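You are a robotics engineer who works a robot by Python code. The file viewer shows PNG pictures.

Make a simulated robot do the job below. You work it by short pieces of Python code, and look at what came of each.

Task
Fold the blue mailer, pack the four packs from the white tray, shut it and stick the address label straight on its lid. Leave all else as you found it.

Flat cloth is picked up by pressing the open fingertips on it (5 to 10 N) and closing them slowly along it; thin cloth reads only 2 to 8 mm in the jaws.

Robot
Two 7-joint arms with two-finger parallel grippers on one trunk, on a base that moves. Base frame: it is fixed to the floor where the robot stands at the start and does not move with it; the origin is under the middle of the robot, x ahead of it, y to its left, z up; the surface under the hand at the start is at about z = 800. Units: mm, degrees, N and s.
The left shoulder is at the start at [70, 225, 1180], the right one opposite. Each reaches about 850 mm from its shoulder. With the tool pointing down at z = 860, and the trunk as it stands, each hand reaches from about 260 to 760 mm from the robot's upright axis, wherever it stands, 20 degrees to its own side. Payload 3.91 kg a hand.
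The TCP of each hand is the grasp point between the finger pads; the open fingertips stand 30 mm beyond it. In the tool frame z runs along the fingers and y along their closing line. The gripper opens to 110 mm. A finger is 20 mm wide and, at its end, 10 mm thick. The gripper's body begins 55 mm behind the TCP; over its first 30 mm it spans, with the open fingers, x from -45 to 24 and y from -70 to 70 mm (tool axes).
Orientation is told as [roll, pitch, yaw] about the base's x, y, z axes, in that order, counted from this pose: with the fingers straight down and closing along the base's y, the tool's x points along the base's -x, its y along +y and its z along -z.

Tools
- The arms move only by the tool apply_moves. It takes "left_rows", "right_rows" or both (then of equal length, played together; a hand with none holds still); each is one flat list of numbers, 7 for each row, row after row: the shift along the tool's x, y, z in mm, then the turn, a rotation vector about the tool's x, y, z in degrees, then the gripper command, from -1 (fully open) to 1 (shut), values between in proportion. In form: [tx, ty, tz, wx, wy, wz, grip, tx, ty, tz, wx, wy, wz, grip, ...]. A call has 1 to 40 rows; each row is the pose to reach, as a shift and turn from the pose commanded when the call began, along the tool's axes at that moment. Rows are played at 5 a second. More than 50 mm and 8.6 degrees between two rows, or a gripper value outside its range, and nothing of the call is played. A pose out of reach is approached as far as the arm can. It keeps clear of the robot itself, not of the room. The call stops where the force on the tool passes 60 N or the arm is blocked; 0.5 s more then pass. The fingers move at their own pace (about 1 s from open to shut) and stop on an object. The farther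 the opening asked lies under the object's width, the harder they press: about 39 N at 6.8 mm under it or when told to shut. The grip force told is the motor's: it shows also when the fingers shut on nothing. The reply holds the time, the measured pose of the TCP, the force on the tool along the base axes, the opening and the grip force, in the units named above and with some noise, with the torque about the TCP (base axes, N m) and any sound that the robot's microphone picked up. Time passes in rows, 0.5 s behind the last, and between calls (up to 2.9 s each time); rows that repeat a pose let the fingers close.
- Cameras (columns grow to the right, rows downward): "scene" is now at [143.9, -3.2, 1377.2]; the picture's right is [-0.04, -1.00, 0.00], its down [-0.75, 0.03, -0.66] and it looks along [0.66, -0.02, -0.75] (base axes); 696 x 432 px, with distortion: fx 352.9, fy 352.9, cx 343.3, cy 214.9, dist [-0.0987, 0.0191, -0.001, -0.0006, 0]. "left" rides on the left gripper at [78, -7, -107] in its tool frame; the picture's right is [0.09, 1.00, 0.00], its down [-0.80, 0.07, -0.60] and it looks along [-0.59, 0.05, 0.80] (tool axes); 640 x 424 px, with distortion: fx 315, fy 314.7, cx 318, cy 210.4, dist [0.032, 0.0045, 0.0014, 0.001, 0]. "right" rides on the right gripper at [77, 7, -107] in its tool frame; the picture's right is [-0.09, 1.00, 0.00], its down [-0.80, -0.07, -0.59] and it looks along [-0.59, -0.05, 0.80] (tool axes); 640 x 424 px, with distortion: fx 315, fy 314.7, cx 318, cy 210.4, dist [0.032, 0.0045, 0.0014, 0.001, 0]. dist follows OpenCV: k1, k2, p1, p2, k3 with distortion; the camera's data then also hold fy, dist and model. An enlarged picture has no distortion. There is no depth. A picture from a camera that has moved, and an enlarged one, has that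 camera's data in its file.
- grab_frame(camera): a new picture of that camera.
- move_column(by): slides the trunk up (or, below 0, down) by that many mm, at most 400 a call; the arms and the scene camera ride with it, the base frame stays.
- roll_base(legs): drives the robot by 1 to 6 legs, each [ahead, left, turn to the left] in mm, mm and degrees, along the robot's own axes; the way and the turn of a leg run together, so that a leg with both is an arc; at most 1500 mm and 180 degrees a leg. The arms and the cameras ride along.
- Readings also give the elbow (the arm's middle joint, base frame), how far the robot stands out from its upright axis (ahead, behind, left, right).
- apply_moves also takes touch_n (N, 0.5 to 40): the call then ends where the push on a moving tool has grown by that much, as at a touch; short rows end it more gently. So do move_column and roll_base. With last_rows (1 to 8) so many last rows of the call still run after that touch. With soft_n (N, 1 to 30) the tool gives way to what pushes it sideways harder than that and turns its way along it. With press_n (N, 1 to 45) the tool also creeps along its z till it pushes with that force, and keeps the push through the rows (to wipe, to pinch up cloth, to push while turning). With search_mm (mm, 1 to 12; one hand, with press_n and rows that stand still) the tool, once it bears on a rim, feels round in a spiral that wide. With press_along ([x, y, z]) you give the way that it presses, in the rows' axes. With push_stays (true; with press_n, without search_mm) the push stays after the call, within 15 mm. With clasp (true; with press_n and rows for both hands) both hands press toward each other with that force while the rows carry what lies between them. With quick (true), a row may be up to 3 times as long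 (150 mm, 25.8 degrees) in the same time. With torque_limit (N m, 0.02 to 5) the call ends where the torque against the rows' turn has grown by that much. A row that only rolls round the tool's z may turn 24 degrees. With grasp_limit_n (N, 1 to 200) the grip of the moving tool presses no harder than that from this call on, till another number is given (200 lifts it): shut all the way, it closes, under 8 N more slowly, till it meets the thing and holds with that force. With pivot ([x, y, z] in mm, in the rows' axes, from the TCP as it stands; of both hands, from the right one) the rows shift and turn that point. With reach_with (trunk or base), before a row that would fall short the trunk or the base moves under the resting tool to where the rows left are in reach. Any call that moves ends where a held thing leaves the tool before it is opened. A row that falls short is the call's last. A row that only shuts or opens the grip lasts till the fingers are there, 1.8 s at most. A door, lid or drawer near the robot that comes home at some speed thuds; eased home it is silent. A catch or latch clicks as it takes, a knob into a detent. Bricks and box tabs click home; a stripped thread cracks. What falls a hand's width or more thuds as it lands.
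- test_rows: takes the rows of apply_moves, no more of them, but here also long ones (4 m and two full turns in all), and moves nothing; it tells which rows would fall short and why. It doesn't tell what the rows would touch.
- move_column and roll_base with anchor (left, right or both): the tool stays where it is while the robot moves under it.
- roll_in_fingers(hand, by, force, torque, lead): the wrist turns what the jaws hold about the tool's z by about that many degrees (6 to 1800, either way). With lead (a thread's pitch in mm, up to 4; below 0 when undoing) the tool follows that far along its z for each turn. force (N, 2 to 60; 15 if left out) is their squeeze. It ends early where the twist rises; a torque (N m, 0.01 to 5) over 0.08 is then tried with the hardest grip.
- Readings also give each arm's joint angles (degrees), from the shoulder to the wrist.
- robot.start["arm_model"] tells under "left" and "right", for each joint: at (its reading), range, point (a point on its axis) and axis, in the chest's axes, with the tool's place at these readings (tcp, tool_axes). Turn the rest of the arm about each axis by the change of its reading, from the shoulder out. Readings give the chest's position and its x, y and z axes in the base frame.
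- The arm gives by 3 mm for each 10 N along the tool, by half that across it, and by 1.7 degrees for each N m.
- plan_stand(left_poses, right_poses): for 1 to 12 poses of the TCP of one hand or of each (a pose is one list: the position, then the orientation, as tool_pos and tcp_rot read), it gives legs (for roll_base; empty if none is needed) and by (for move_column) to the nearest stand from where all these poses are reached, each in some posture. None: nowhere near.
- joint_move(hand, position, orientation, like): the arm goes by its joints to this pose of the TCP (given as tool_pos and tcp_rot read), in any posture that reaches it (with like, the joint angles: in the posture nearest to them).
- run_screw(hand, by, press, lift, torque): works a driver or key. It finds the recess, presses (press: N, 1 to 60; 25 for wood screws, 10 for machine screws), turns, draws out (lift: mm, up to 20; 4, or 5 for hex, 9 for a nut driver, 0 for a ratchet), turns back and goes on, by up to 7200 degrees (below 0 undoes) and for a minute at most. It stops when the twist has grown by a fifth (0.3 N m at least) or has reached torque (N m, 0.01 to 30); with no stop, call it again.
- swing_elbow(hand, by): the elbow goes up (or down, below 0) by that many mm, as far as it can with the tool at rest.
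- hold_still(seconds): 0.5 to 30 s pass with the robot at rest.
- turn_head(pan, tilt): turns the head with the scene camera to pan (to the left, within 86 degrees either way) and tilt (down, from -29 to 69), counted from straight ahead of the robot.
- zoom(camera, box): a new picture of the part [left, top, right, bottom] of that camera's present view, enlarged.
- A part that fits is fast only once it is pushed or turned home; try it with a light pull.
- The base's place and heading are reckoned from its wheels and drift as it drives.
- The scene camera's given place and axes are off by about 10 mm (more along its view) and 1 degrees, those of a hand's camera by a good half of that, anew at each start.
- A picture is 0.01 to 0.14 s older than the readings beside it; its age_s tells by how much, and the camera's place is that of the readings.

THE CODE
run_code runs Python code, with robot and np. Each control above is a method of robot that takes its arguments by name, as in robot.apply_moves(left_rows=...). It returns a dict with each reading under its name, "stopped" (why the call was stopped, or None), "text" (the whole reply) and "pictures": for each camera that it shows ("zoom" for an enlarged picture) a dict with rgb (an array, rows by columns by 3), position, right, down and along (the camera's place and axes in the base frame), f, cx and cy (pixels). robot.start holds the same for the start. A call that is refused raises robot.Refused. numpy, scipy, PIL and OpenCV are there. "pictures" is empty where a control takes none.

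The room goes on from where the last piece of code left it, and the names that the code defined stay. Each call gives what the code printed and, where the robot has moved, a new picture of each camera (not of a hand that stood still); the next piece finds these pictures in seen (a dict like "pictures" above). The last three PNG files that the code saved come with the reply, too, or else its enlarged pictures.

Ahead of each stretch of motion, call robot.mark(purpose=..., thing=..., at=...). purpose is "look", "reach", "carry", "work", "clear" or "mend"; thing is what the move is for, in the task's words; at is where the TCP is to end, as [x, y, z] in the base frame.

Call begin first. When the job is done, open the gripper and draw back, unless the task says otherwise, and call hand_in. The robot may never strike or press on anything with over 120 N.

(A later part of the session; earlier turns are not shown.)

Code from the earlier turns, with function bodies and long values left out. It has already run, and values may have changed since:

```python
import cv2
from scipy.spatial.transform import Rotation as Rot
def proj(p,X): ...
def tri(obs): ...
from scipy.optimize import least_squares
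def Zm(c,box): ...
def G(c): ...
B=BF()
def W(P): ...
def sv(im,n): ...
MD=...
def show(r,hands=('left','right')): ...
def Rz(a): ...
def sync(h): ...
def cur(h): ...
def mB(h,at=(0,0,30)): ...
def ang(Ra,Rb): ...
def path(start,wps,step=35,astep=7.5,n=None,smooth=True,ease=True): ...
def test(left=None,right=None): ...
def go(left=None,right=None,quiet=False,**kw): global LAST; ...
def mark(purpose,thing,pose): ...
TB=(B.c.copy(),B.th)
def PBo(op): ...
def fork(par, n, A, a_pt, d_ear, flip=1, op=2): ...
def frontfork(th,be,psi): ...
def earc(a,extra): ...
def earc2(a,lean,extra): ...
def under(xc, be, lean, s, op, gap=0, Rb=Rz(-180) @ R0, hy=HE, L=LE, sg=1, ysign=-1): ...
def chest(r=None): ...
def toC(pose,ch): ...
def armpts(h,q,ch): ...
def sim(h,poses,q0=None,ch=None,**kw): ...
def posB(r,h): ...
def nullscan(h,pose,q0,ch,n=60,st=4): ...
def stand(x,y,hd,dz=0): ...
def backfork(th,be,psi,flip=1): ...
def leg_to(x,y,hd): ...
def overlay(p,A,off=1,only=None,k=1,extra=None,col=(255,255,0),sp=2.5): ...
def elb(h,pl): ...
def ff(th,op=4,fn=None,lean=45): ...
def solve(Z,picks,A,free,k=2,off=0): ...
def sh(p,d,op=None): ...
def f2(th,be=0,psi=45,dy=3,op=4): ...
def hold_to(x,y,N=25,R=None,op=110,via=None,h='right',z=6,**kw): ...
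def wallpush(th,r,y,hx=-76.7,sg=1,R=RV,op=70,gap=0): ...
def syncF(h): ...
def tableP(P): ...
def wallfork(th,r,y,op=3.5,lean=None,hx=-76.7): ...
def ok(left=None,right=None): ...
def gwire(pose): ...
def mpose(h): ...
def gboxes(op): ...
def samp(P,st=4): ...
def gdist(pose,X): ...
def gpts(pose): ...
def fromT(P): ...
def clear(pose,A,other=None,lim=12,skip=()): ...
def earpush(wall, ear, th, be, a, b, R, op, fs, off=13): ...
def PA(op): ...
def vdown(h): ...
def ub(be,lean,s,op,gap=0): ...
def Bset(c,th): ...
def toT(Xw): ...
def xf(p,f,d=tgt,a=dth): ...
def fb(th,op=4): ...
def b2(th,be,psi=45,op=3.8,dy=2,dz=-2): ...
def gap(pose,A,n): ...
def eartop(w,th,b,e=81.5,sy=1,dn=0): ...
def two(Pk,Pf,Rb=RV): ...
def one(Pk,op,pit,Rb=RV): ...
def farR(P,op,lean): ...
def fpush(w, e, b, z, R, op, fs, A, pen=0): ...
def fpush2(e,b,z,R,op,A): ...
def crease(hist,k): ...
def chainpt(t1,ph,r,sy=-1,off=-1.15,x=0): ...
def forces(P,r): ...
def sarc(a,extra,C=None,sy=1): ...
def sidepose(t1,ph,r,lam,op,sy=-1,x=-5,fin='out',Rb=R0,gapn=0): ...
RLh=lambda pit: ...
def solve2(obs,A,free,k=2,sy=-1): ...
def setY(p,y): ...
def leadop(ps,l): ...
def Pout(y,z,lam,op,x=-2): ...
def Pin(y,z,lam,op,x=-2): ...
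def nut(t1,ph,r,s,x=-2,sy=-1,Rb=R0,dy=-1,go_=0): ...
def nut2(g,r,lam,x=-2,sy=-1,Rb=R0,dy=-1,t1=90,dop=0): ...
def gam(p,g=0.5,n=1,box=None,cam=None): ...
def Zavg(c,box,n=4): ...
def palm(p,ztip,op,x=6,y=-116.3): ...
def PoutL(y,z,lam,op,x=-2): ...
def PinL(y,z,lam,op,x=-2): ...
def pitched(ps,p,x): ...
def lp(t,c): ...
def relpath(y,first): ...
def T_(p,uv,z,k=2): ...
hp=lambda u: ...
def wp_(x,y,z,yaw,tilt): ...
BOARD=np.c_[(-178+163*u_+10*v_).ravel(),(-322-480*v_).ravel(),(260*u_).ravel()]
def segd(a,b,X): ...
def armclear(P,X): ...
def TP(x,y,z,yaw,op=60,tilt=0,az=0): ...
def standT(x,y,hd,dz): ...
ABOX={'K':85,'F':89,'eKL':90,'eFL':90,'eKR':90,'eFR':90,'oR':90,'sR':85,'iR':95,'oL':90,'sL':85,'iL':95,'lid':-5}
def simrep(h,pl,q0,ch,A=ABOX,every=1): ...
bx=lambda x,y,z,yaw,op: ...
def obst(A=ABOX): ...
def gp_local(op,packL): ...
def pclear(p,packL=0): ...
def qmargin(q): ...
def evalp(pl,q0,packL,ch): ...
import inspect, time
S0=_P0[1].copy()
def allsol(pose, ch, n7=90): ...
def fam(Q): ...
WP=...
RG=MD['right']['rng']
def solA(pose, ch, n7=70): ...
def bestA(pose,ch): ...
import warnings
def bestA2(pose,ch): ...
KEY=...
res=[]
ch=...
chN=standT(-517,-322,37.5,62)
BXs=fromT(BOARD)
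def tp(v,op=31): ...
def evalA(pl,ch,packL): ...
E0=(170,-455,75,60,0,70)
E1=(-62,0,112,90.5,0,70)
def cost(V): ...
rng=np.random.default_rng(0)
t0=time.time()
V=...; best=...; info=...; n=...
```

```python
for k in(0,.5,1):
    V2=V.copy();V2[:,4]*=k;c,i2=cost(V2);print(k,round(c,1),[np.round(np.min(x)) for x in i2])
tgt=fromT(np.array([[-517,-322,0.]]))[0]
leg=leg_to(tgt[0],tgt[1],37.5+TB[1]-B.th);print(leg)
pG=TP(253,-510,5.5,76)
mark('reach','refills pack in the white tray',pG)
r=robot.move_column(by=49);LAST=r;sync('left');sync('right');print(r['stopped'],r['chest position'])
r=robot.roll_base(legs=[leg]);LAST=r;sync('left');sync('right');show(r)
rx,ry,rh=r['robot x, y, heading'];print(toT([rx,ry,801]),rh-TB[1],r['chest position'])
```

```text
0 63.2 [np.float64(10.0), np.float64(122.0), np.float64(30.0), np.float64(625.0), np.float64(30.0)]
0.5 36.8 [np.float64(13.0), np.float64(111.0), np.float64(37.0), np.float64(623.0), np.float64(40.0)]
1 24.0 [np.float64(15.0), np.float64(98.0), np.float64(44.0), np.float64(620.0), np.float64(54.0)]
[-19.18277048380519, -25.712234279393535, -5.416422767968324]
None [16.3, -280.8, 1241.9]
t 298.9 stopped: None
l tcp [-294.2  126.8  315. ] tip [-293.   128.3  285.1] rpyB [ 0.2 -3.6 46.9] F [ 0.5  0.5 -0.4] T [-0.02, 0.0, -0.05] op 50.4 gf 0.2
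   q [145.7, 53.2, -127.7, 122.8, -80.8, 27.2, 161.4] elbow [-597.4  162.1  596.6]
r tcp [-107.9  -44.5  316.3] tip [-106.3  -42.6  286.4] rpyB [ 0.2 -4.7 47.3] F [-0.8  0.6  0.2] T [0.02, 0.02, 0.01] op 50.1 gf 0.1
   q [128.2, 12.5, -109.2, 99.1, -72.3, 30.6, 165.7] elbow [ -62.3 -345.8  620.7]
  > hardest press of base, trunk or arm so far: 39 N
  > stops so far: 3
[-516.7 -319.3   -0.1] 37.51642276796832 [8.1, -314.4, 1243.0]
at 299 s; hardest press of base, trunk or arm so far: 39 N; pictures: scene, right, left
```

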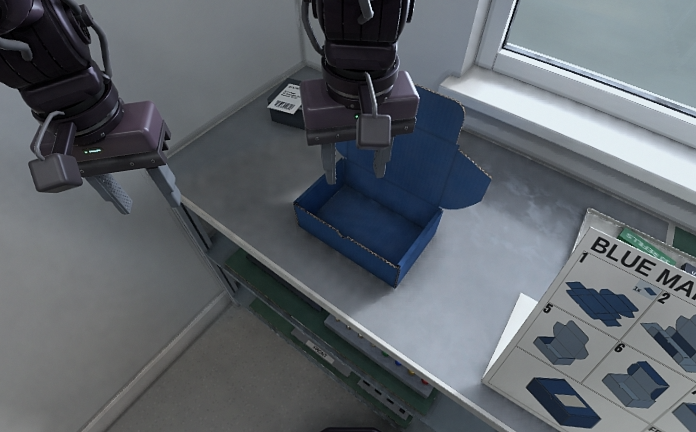

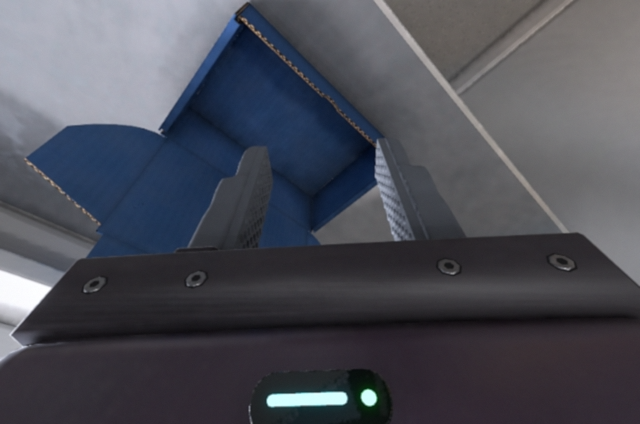

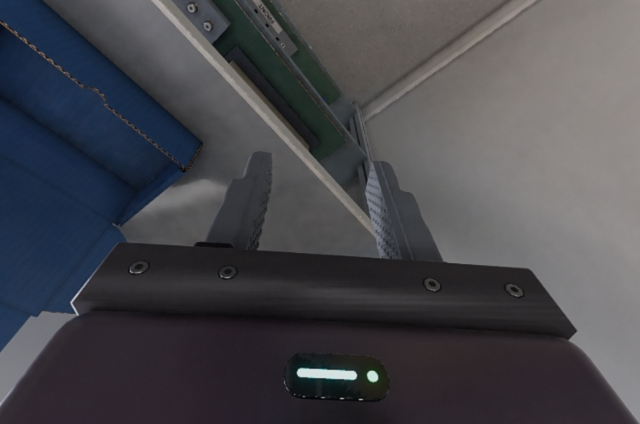

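```python
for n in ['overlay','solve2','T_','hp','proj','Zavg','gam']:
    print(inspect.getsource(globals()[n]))
ps=G('scene');pr=G('right')
im=overlay(pr,ABOX,k=2);print(type(im))
```

```text
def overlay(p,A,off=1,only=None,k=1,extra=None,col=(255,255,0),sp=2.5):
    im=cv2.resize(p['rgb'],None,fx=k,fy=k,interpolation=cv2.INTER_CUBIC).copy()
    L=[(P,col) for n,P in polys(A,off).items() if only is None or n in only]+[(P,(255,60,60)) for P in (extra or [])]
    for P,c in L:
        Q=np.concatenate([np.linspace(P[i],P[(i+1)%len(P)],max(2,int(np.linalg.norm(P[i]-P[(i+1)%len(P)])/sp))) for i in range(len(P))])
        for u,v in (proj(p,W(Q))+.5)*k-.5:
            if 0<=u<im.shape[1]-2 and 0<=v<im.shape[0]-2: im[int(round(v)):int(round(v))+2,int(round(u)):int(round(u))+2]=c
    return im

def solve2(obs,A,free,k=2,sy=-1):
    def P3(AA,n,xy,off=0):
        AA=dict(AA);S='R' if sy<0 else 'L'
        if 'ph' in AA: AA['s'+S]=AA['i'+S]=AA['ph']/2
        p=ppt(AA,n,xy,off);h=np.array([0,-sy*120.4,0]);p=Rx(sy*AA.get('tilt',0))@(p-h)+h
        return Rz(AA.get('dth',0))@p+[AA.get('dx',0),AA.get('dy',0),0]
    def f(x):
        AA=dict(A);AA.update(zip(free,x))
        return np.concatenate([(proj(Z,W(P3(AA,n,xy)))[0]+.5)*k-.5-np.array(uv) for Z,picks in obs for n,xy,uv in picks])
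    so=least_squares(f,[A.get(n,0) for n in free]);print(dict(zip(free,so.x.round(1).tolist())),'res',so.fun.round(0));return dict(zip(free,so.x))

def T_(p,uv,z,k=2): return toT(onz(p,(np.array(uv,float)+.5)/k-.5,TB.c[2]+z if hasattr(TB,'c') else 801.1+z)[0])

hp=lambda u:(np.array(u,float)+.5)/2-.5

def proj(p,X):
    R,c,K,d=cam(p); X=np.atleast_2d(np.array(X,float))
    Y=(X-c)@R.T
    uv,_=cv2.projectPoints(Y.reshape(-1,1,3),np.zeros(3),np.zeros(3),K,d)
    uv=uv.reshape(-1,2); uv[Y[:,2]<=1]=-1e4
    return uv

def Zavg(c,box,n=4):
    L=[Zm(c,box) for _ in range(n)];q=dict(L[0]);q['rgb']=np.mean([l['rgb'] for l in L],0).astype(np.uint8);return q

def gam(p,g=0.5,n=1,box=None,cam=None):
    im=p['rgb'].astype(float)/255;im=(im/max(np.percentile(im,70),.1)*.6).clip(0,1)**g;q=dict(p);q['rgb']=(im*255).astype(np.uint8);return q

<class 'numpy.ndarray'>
at 299 s; hardest press of base, trunk or arm so far: 39 N; pictures: none, as the robot has not moved
```

```python
sv(im,'o1.png');Z=Zm('scene',[250,60,530,300]);sv(overlay(Z,ABOX,k=2,sp=4),'o2.png')
```

```text
at 299 s; hardest press of base, trunk or arm so far: 39 N; pictures: o1.png, o2.png
```

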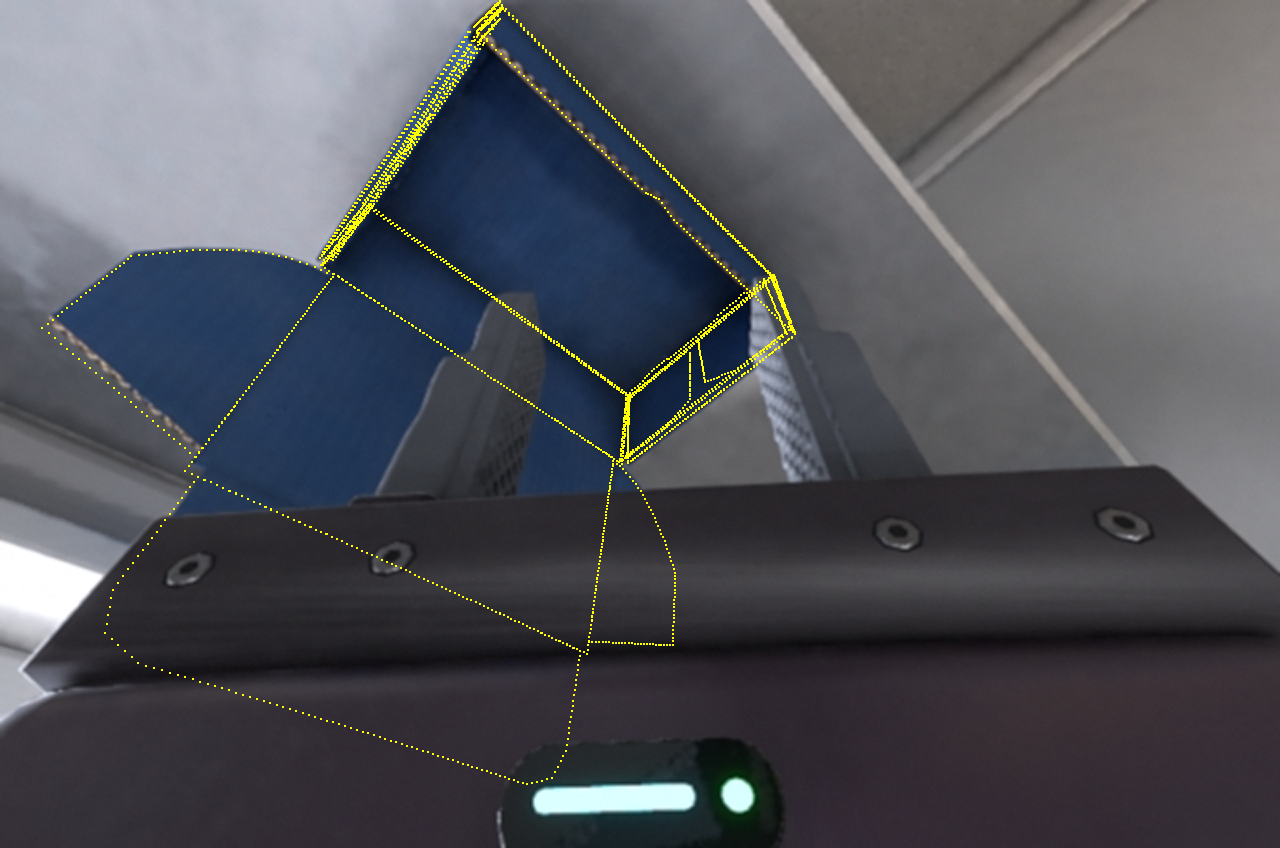

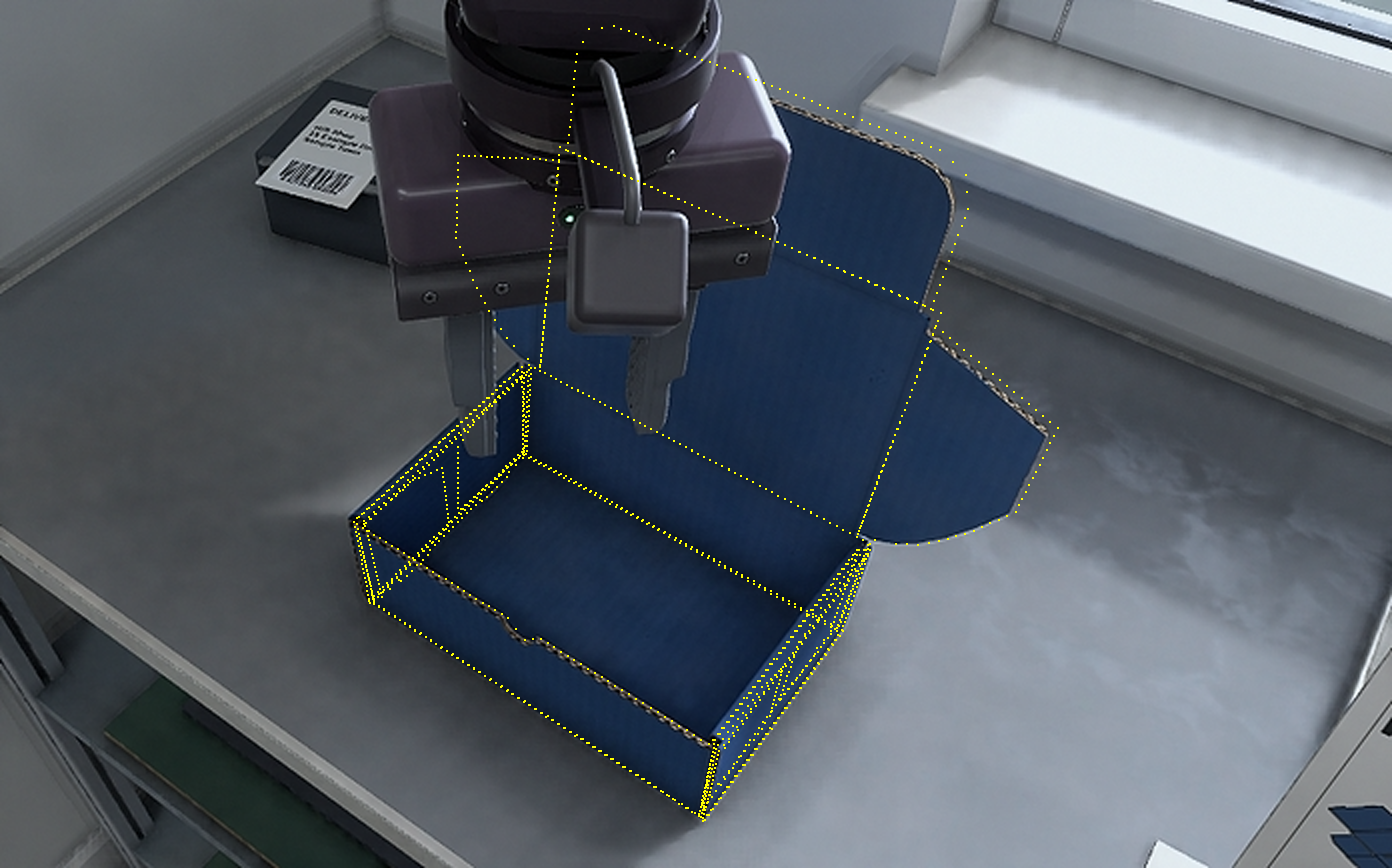

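```python
from scipy.spatial import cKDTree
ABOX['lid']=2.5
KD=cKDTree(obst(ABOX))
def rep(pl,packL=0,q0=None):
    ch=chest();M,AC,TC=evalA(pl,ch,packL)
    o=sim('right',pl,q0=q0,ch=ch,it=15)
    print('n',len(pl),'margin',M.round(0).astype(int).tolist());print(' arm',AC.min().round(0),'tool',TC.round(0).astype(int).tolist())
    print(' sim err',max(x[1] for x in o).round(1),'simarm',min(armclear(x[3],BXs) for x in o).round(0),'q end',o[-1][0].round(0),'min margin',min(qmargin(x[0]) for x in o).round(0));return o[-1][0]
hovG=TP(243,-512,100,76,58)
pl=path(cur('right'),[tp((30,-220,255,62,15,70),54),tp((160,-335,175,68,14,70),58),hovG],step=42)
rep(pl);test(right=pl+path(hovG,[TP(253,-510,5.5,76,58)]))
```

```text
n 17 margin [10, 13, 16, 19, 16, 18, 12, 13, 15, 15, 17, 14, 15, 14, 13, 13, 12]
 arm 107.0 tool [80, 80, 80, 80, 80, 80, 80, 76, 68, 77, 80, 80, 80, 80, 80, 80, 80]
 sim err 0.1 simarm 106.0 q end [ 109.   57. -147.   50.  -63.   33.   48.] min margin 0.0
test: every row is in reach
at 299 s; hardest press of base, trunk or arm so far: 39 N; pictures: scene
```

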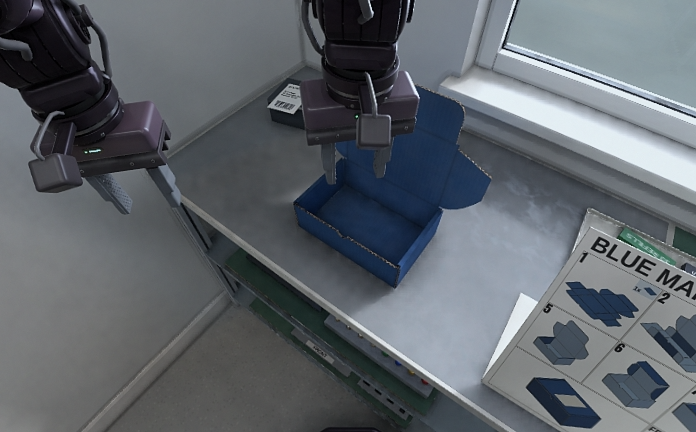

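```python
mark('reach','green refills pack',TP(253,-510,5.5,76))
r=go(right=pl,touch_n=None) if False else go(right=pl)
```

```text
t 303.5 stopped: None
r tcp [ 286.6 -515.4  130.8] tip [ 286.6 -515.4  100.8] rpyB [ 0.   0.  75.6] F [-0.7 -0.3 -0.4] T [0.01, 0.01, 0.0] op 57.1 gf 0.1
   q [102.2, 59.7, -130.8, 46.7, -71.0, 24.9, 40.4] elbow [   2.4 -554.9  463.3]
  > right joints allow a turn about the tool's z of: [140.0, -220.0]
  > hardest press of base, trunk or arm so far: 39 N
  > stops so far: 3
at 303 s; hardest press of base, trunk or arm so far: 39 N; pictures: scene, right
```

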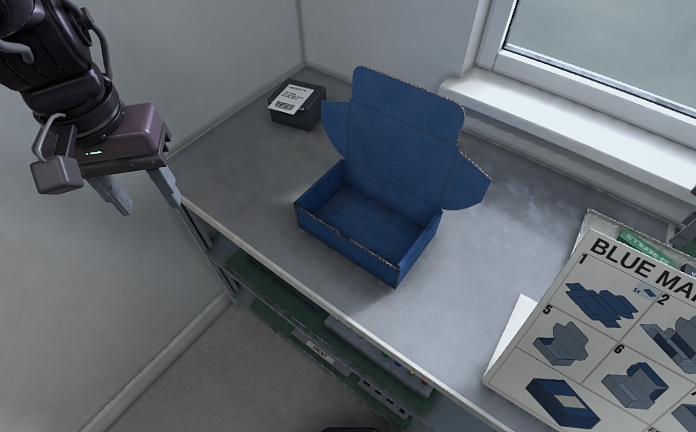

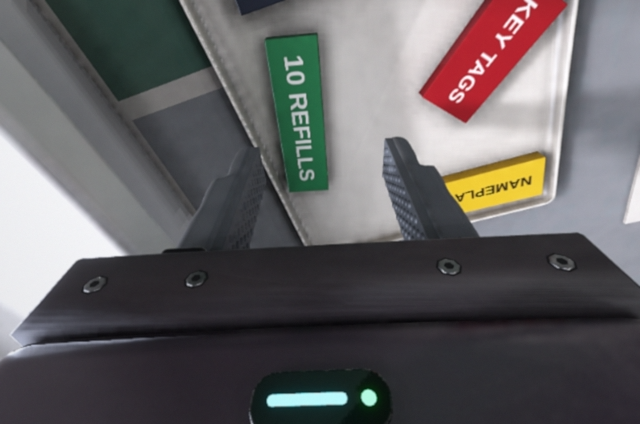

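```python
Zt=Zavg('right',[200,0,600,265],4);print(Zt['rgb'].shape)
sv(cv2.resize(Zt['rgb'],None,fx=2,fy=2,interpolation=cv2.INTER_CUBIC),'t1.png')
Zs=Zavg('scene',[570,190,696,290],4);sv(cv2.resize(Zs['rgb'],None,fx=2,fy=2,interpolation=cv2.INTER_CUBIC),'t2.png')
```

```text
(422, 640, 3)
at 303 s; hardest press of base, trunk or arm so far: 39 N; pictures: t1.png, t2.png
```

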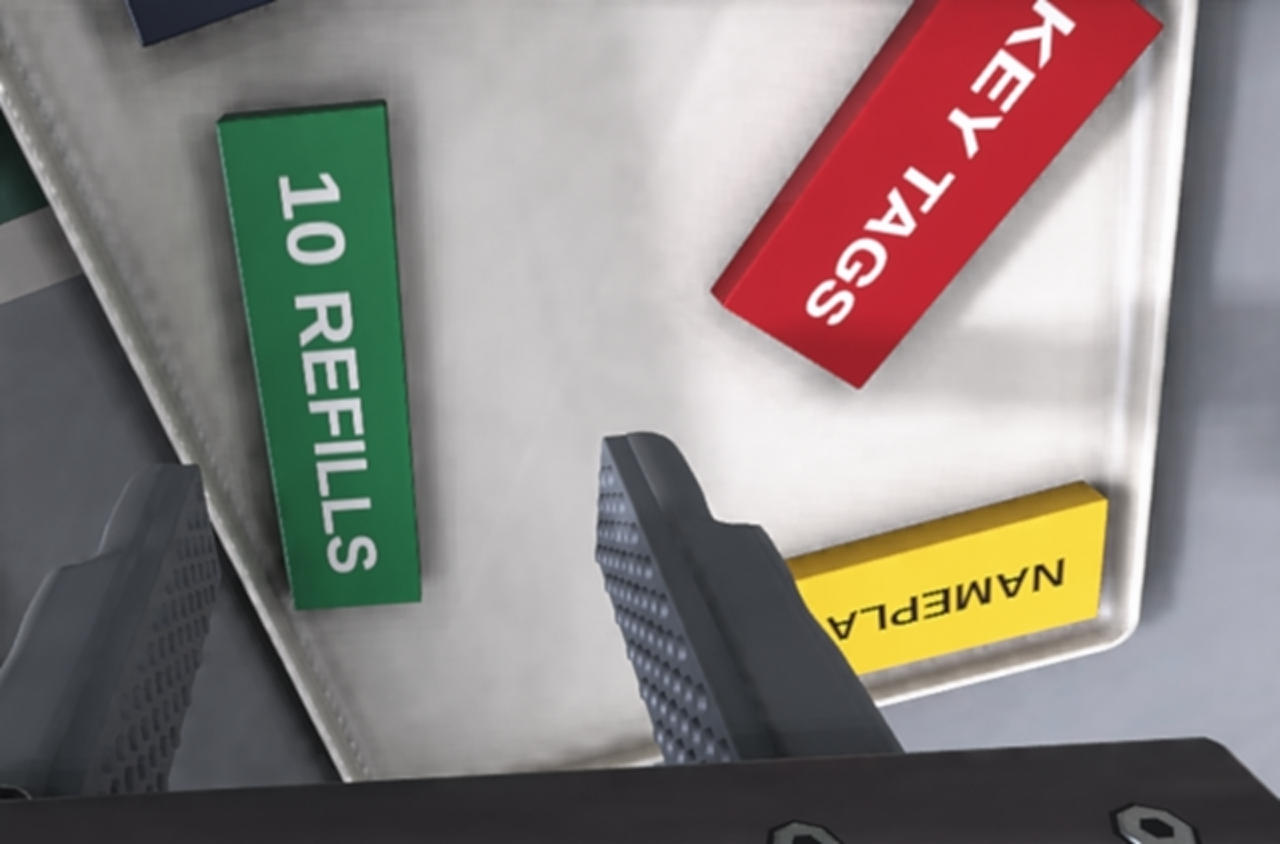

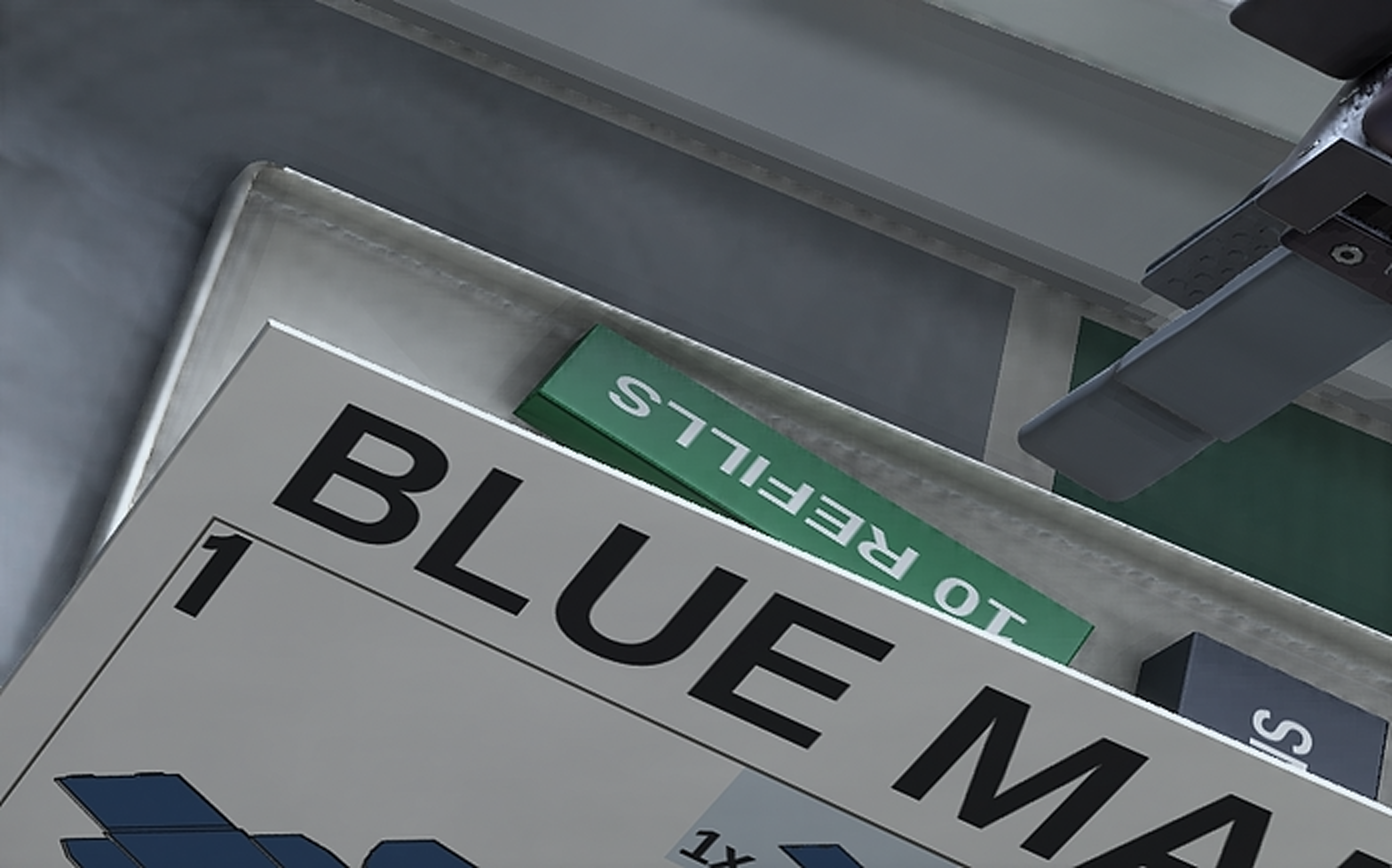

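```python
def fitpack(obs,x0,z0=3,prior=None):
    # obs: (pic,(sx,sy,top),pix_k2); x0=(cx,cy,yaw,L,Wd,H) table frame
    def P(x,c): return TB[0]+Rz(TB[1])@(np.array([x[0],x[1],z0])+Rz(x[2])@np.array([c[0]*x[3]/2,c[1]*x[4]/2,c[2]*x[5]]))
    def f(x):
        r=[w*((proj(p,P(x,c))[0]+.5)*2-.5-np.array(uv)) for p,c,uv,w in obs]
        return np.r_[np.concatenate(r),(x-np.array(x0))*np.array(prior or [0,0,0,.02,.02,.1])]
    so=least_squares(f,x0);print(so.x.round(1),'res',so.fun.round(0));return so.x
# green: +x end = far end (toward +y); +y side = toward the robot
g=fitpack([(Zt,(-1,-1,1),(218,122),1),(Zt,(-1,1,1),(385,106),1),(Zt,(1,1,1),(421,601),1),(Zt,(1,-1,1),(295,609),1),(Zt,(-1,-1,0),(224,114),1),(Zt,(-1,1,0),(385,100),1)],(253,-510,76,135,32,14))
gs=fitpack([(Zs,(1,-1,1),(598,324),1),(Zs,(-1,-1,1),(1094,627),1),(Zs,(1,1,1),(535,392),1),(Zs,(1,1,0),(514,412),1)],(253,-510,76,135,32,14))
rd=fitpack([(Zt,(1,-1,1),(724,304),1),(Zt,(1,1,1),(861,389),1),(Zt,(1,-1,0),(711,292),1),(Zt,(-1,1,1),(1163,25),1)],(126,-512,45,95,36,18))
ye=fitpack([(Zt,(-1,-1,1),(1107,499),1),(Zt,(-1,-1,0),(1083,481),1),(Zt,(-1,1,1),(1099,617),1)],(141.5,-403,0,99,34,14),prior=[0,0,0,5,.02,.1])
for uv,z in[((860,675),ye[5]+3),((795,580),ye[5]+3),((878,706),13),((1120,645),13),((1139,620),13),((1196,0),13),((0,105),13),((345,780),13),((145,46),3),((275,0),3)]:print(uv,T_(Zt,uv,z))
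print(T_(Zs,(1196,632),25),T_(Zs,(1388,720),25))
```

```text
[ 265.2 -503.5   76.8  114.5   33.2    9.7] res [-0. -0. -0.  0. -0. -0.  0.  0.  0.  0.  0. -0.  0.  0.  0. -0.  0. -0.]
[ 264.6 -502.7   76.8  115.1   34.1    8.8] res [-0. -1. -0.  0.  1.  1. -0. -0.  0.  0.  0. -0.  0. -1.]
[ 135.3 -510.5   44.2   79.5   39.7   10.1] res [-1.  1.  0. -1.  0. -0.  0.  0.  0.  0. -0. -0.  0. -1.]
[ 143.2 -402.     1.8   99.    36.3   10.4] res [-0.  0.  0. -0. -0. -0.  0.  0.  0. -0.  0. -0.]
(860, 675) [ 153.9 -384.8   13.4]
(795, 580) [ 168.5 -421.3   13.4]
(878, 706) [ 149.5 -371.7   13. ]
(1120, 645) [  86.7 -373.7   13. ]
(1139, 620) [  82.7 -380.8   13. ]
(1196, 0) [  87.6 -526.4   13. ]
(0, 105) [ 307.7 -578.7   13. ]
(345, 780) [ 301.7 -390.7   13. ]
(145, 46) [ 278.5 -578.9    3. ]
(275, 0) [ 251.2 -578.2    3. ]
[ 266.3 -574.    25. ] [ 266.  -610.9   25. ]
at 303 s; hardest press of base, trunk or arm so far: 39 N; pictures: none, as the robot has not moved
```

```python
Z3=Zavg('right',[190,20,340,200],6)
im=Z3['rgb'].astype(float);im=((im-90)*2).clip(0,255).astype(np.uint8);Z3c=dict(Z3);Z3c['rgb']=im
ex=[fromT(np.array([[x,-600,z],[x,-390,z]],float)) for x,z in((295,3),(300,3))]
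sv(overlay(Z3c,ABOX,only=[],k=2,extra=ex,sp=6),'t3.png')
for uv,z in[((375,770),3),((55,125),3),((150,310),3),((182,445),13),((80,272),13)]:print(uv,T_(Zt,uv,z))
print([T_(Zs,uv,z) for uv,z in[((283,168),13),((1050,490),13),((250,200),3),((560,330),3),((1000,525),3)]])
print(tri([(Zs,hp((598,324))),(Zt,hp((295,609)))]))
```

```text
(375, 770) [ 294.8 -383.4    3. ]
(55, 125) [ 302.4 -571.9    3. ]
(150, 310) [ 300.1 -531.8    3. ]
(182, 445) [ 303.4 -503.    13. ]
(80, 272) [ 307.7 -545.7   13. ]
[array([ 297.9, -372.6,   13. ]), array([ 304.8, -548.6,   13. ]), array([ 292.6, -370.9,    3. ]), array([ 296.2, -446.6,    3. ]), array([ 297.4, -545.6,    3. ])]
(array([ 744.8, -669.4,  812.3]), [0.09628223684022855, 0.09628223684044943])
at 303 s; hardest press of base, trunk or arm so far: 39 N; pictures: t3.png
```

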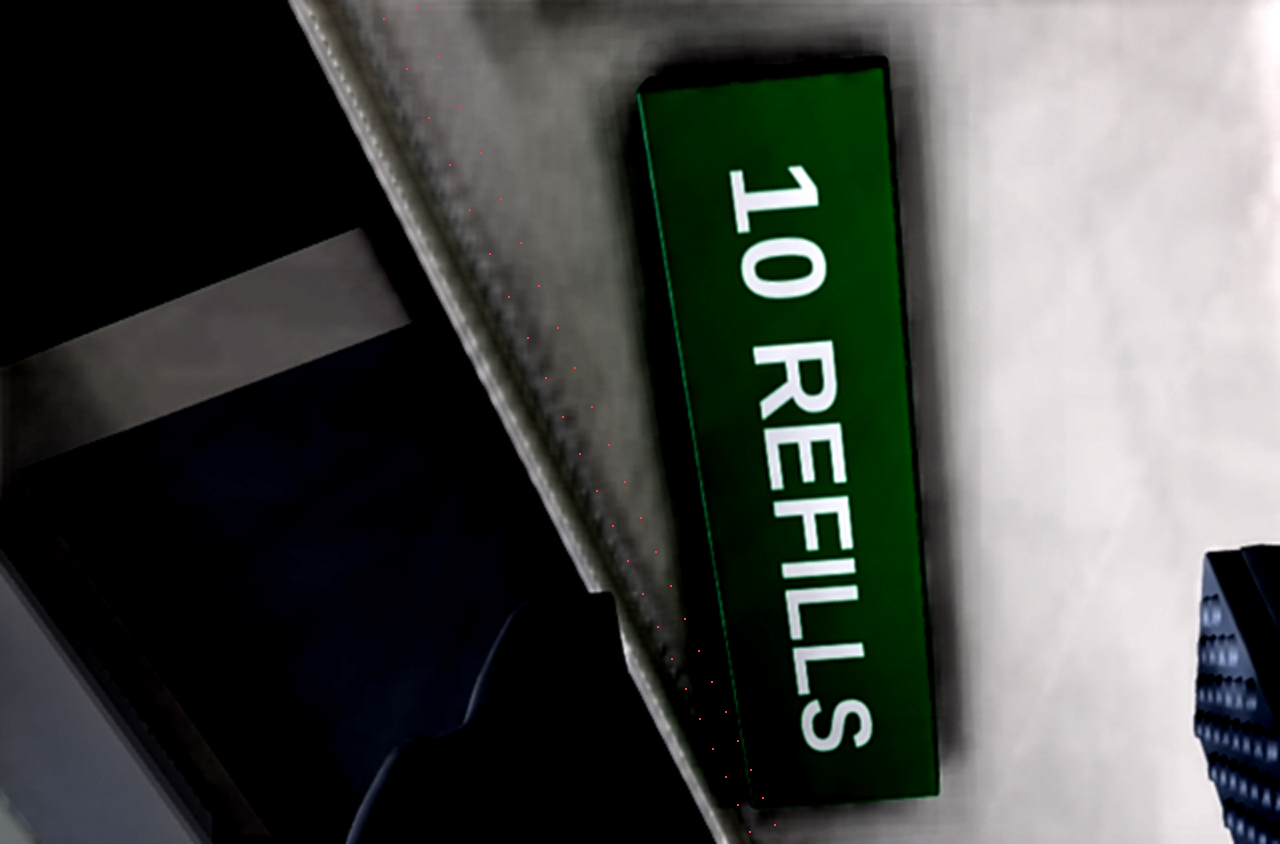

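```python
gc=np.array([265,-503.3])-14*np.array([np.cos(np.radians(76.8)),np.sin(np.radians(76.8))])
pG=TP(gc[0],gc[1],4.2,76.8,44)
pl=leadop(path(cur('right'),[sh(pG,(0,0,45)),sh(pG,(0,0,13))],step=25),1);ok(right=pl+[pG])
mark('reach','green refills pack',pG)
r=go(right=pl)
Z=Zavg('right',[200,20,450,185],3);sv(cv2.resize(Z['rgb'],None,fx=2,fy=2,interpolation=cv2.INTER_CUBIC),'t1.png')
```

```text
t 305.5 stopped: None
r tcp [ 304.6 -520.    48.6] tip [ 304.5 -520.    18.6] rpyB [ 0.1  0.  76.6] F [0.2 0.2 0.1] T [-0.02, -0.02, 0.01] op 44.0 gf 0.0
   q [82.8, 49.0, -131.3, 27.2, -59.3, 37.5, 41.2] elbow [  14.8 -503.5  404.9]
  > right joints allow a turn about the tool's z of: [140.0, -220.0]
  > hardest press of base, trunk or arm so far: 39 N
  > stops so far: 3
at 306 s; hardest press of base, trunk or arm so far: 39 N; pictures: scene, right, t1.png
```

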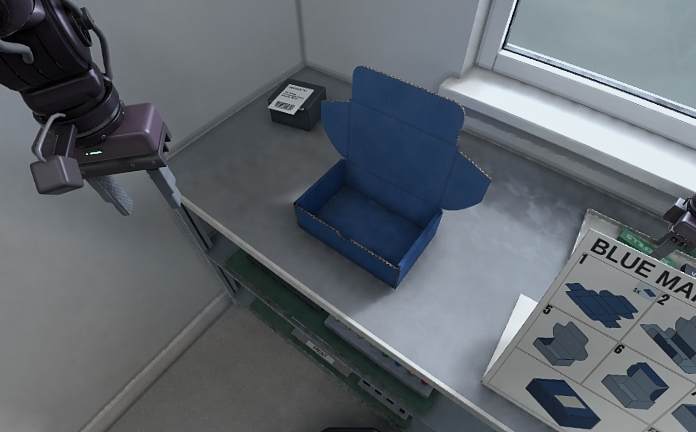

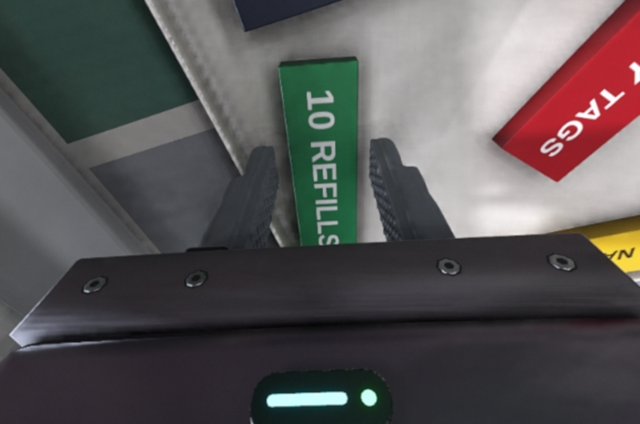

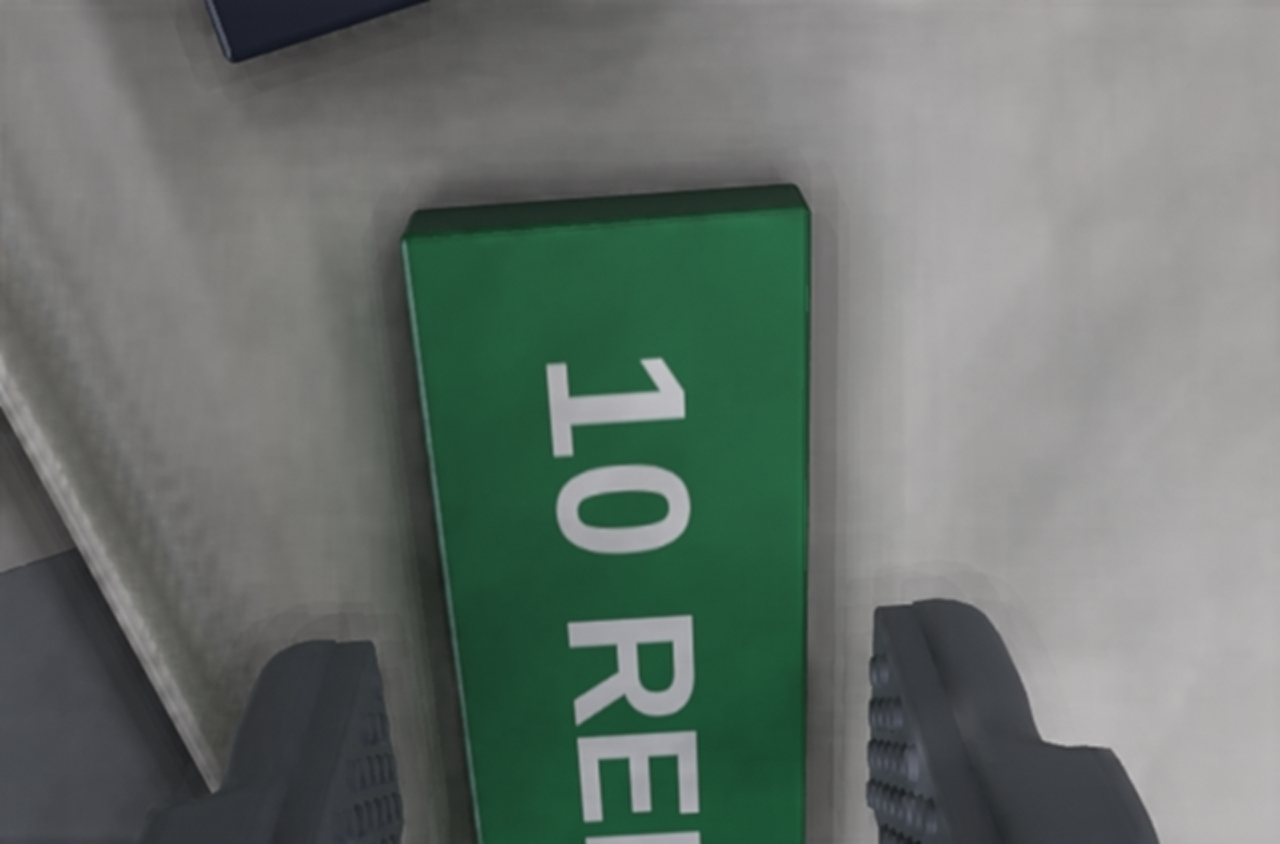

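```python
for a,b in[((224,114),(416,210)),((385,100),(795,184)),((218,122),(402,241)),((385,106),(810,207)),((145,46),(232,62))]:
    X,e=tri([(Zt,hp(a)),(Z,hp(b))]);print(toT(X),np.round(e,2))
print(toT(W(mB('right'))))
```

```text
[ 264.7 -564.8   24. ] [0.1 0.1]
[ 236.  -556.2   12.5] [0.5 0.5]
[ 264.6 -564.7   33.7] [0.3 0.3]
[ 235.9 -556.5   23.5] [0.5 0.5]
[ 266.8 -579.6   55.6] [0.1 0.1]
[ 262.7 -516.6   18.2]
at 306 s; hardest press of base, trunk or arm so far: 39 N; pictures: none, as the robot has not moved
```

```python
for z in(-2,2,6,10,14,18):
    print(z,'top',np.linalg.norm(T_(Zt,(218,122),z)-T_(Zt,(385,106),z)).round(2),np.linalg.norm(T_(Z,(402,241),z)-T_(Z,(810,207),z)).round(2),'bot',np.linalg.norm(T_(Zt,(224,114),z)-T_(Zt,(385,100),z)).round(2),np.linalg.norm(T_(Z,(416,210),z)-T_(Z,(795,184),z)).round(2))
```

```text
-2 top 35.27 37.16 bot 33.84 34.17
2 top 34.68 36.22 bot 33.28 33.31
6 top 34.09 35.29 bot 32.71 32.45
10 top 33.51 34.35 bot 32.15 31.59
14 top 32.92 33.42 bot 31.59 30.73
18 top 32.33 32.48 bot 31.02 29.87
at 306 s; hardest press of base, trunk or arm so far: 39 N; pictures: none, as the robot has not moved
```

```python
pG=sh(TP(gc[0],gc[1],4.2,76.8,44),(-0.5,0,-0.8))
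r=go(right=path(cur('right'),[pG],n=3,ease=False),touch_n=4)
c=cur('right')
r=go(right=[sh(c,(0,0,0),28.5)]*2)
print(toT(W(mB('right'))))
```

```text
t 306.6 stopped: None
r tcp [ 302.3 -520.9   33.1] tip [ 302.3 -520.9    3.1] rpyB [ 0.1  0.  76.6] F [-1.6 -0.6  2.4] T [-0.01, -0.01, -0.02] op 44.2 gf 0.1
   q [79.6, 47.5, -131.5, 24.5, -56.8, 39.4, 42.4] elbow [  13.2 -493.7  391.3]
  > right joints allow a turn about the tool's z of: [130.0, -220.0]
  > hardest press of base, trunk or arm so far: 39 N
  > stops so far: 3
t 307.6 stopped: None
r tcp [ 302.4 -520.7   33.1] tip [ 302.3 -520.6    3.1] rpyB [ 0.2 -0.1 76.7] F [ 1.6 -0.4  2.3] T [0.1, -0.06, -0.09] op 33.0 gf 22.4
   q [79.6, 47.7, -131.2, 24.7, -56.8, 39.1, 42.3] elbow [  10.6 -494.5  393.2]
  > right joints allow a turn about the tool's z of: [130.0, -220.0]
  > hardest press of base, trunk or arm so far: 39 N
  > stops so far: 3
[ 260.5 -517.3    2.7]
at 308 s; hardest press of base, trunk or arm so far: 39 N; pictures: scene, right
```

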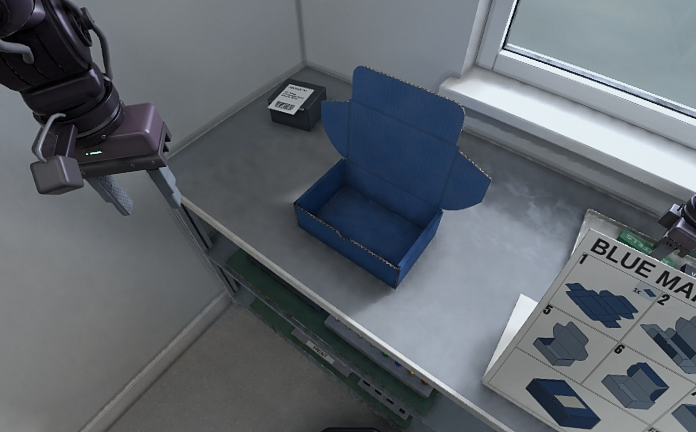

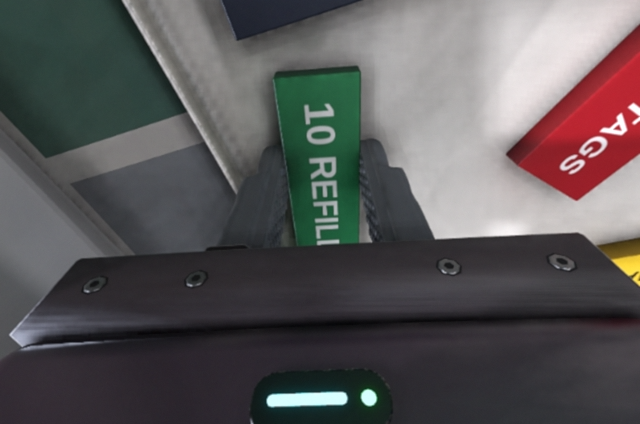

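```python
def carry(dst,first,op,zs=14):
    c=cur('right')
    return path(c,[sh(c,(-2,2,38),op)]+[tp(v,op) for v in first]+[tp((55,-230,241,70,18,70),op),tp((-84,-125,188,87,3,70),op),sh(dst,(-4,-3,112),op),sh(dst,(0,0,60),op),sh(dst,(0,0,zs),op)],step=42)
dG=bx(-34,-14,3.2,90,28.5)
pl=carry(dG,[(215,-430,105,74,5,70),(136,-300,178,68,15,70)],28.5)
rep(pl,140);ok(right=pl)
print([clear(p,ABOX,lim=14) for p in pl[-4:]+[dG,sh(dG,(0,0,0),41)]])
```

```text
n 25 margin [20, 19, 18, 17, 17, 16, 15, 17, 18, 16, 16, 15, 16, 18, 17, 21, 21, 22, 23, 22, 21, 22, 23, 22, 24]
 arm 82.0 tool [80, 80, 80, 80, 80, 80, 80, 80, 80, 75, 64, 62, 47, 40, 42, 75, 73, 72, 71, 60, 45, 28, 19, 15, 15]
 sim err 0.1 simarm 86.0 q end [  88.    5. -115.   66.  -66.    8.  100.] min margin 4.0
['', '', '', '', 'base/f+:1 F/body:8 table:3', 'base/f+:1 F/car:6 table:3']
at 308 s; hardest press of base, trunk or arm so far: 39 N; pictures: scene
```

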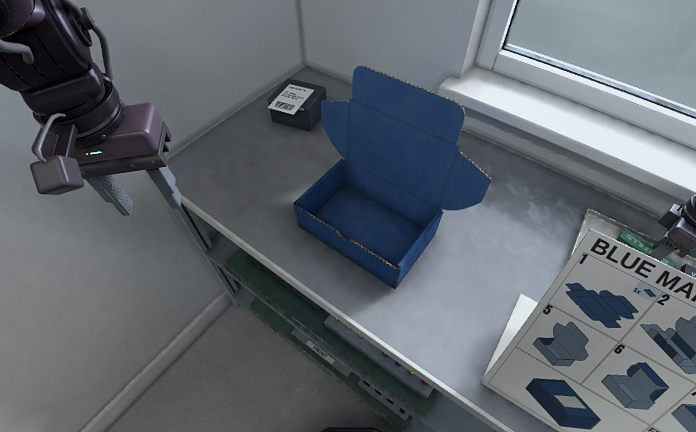

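```python
mark('carry','green refills pack',dG)
r=go(right=pl)
```

```text
t 313.8 stopped: None
r tcp [-32.3 -11.6  44.1] tip [-32.3 -11.6  14.1] rpyB [ 0.  0. 90.] F [ 1.4 -1.5  0. ] T [0.01, -0.03, 0.01] op 33.0 gf 22.9
   q [92.4, 2.7, -123.8, 67.7, -59.1, 14.4, 105.3] elbow [ -43.1 -269.3  445.4]
  > right joints allow a turn about the tool's z of: [80.0, -290.0]
  > hardest press of base, trunk or arm so far: 39 N
  > stops so far: 3
at 314 s; hardest press of base, trunk or arm so far: 39 N; pictures: scene, right
```

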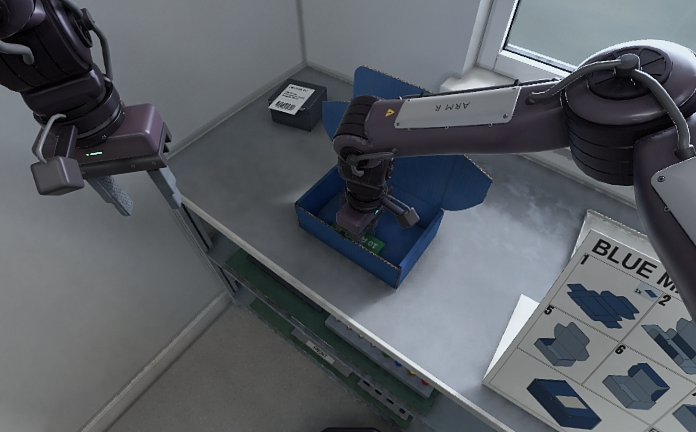

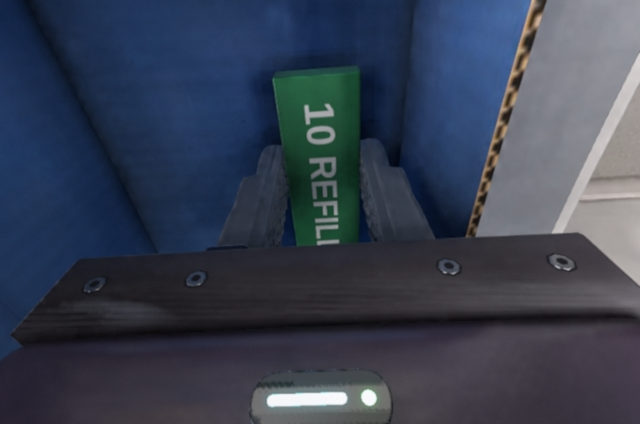

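```python
r=go(right=path(cur('right'),[sh(dG,(-1,0,-0.5))],n=2,ease=False),touch_n=3)
c=cur('right')
def back(c,op0,last,op1):
    return [sh(c,(0,0,0),op0)]*2+path(sh(c,(0,0,0),op0),[sh(c,(0,0,45),op0),sh(c,(-4,-3,105),op0),tp((-84,-125,190,85,3,70),op0+4),tp((52,-232,241,62,17,70),op1)]+last,step=44)
hovN=TP(200,-596,62,0,50)
pl=back(c,41,[tp((140,-315,185,48,14,70),50),tp((190,-480,115,16,4,70),50),hovN],50)
rep(pl);ok(right=pl+[TP(208,-597,3.5,-1,48)])
```

```text
t 315.2 stopped: stopped in row 2 (right hand): the force on the tool changed by as much as was asked; the commanded pose now lies on the row's line, as far along as the tool got
r tcp [-34.2 -12.3  32.2] tip [-34.2 -12.3   2.2] rpyB [ 0.   0.  89.9] F [-0.2  0.5 -0.2] T [-0.01, -0.01, 0.01] op 33.0 gf 23.1
   q [91.0, 2.4, -124.1, 66.8, -58.4, 13.6, 105.0] elbow [ -44.6 -269.9  435.4]
  > right joints allow a turn about the tool's z of: [80.0, -290.0]
  > hardest press of base, trunk or arm so far: 39 N
  > stops so far: 3
  > stopped in row 2 (right hand): the force on the tool changed by as much as was asked; the commanded pose now lies on the row's line, as far along as the tool got
n 28 margin [23, 23, 24, 22, 23, 23, 23, 23, 22, 22, 20, 18, 16, 17, 15, 14, 14, 14, 14, 10, 13, 11, 12, 13, 14, 15, 15, 16]
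 arm 107.0 tool [9, 9, 10, 14, 17, 40, 63, 70, 71, 72, 74, 64, 54, 69, 70, 63, 61, 67, 72, 78, 80, 80, 80, 80, 80, 80, 80, 80]
 sim err 0.0 simarm 105.0 q end [ 103.   74. -131.   56.  -67.   19.  112.] min margin 10.0
at 315 s; hardest press of base, trunk or arm so far: 39 N; pictures: scene, right
```

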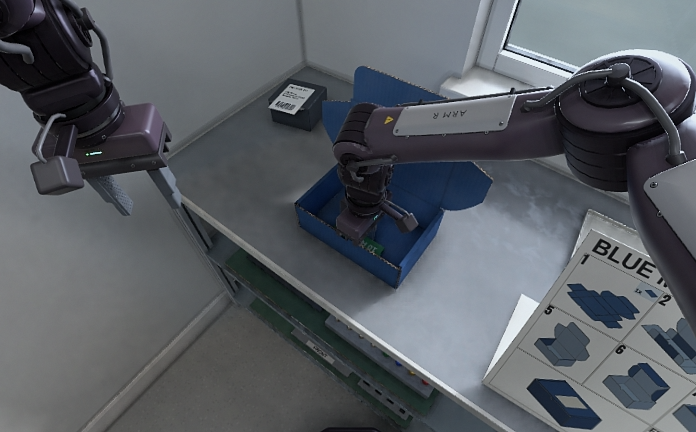

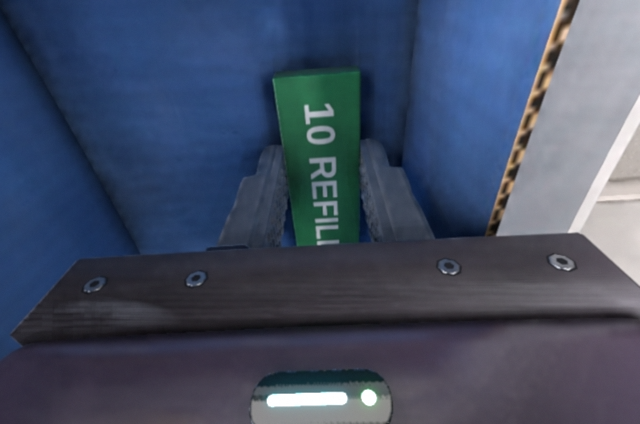

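```python
mark('clear','green refills pack',c)
r=go(right=pl[:1],quiet=True);print(r['right_opening'],r['stopped'])
mark('reach','navy pens pack',TP(208,-597,3.5,-1))
r=go(right=pl[2:])
Zt=Zavg('right',[140,0,540,265],4);sv(cv2.resize(Zt['rgb'],None,fx=2,fy=2,interpolation=cv2.INTER_CUBIC),'t1.png')
```

```text
41.0 None
t 322.4 stopped: None
r tcp [ 243.2 -597.    95.3] tip [ 243.  -596.9   65.3] rpyB [ 0.2  0.4 -0.6] F [ 0.4 -0.2 -0.2] T [-0.02, 0.0, -0.01] op 49.9 gf 0.0
   q [103.3, 75.3, -129.4, 56.8, -69.2, 17.2, 111.0] elbow [ -36.  -626.3  452.3]
  > right joints allow a turn about the tool's z of: [60.0, -280.0]
  > hardest press of base, trunk or arm so far: 39 N
  > stops so far: 3
at 322 s; hardest press of base, trunk or arm so far: 39 N; pictures: scene, right, t1.png
```

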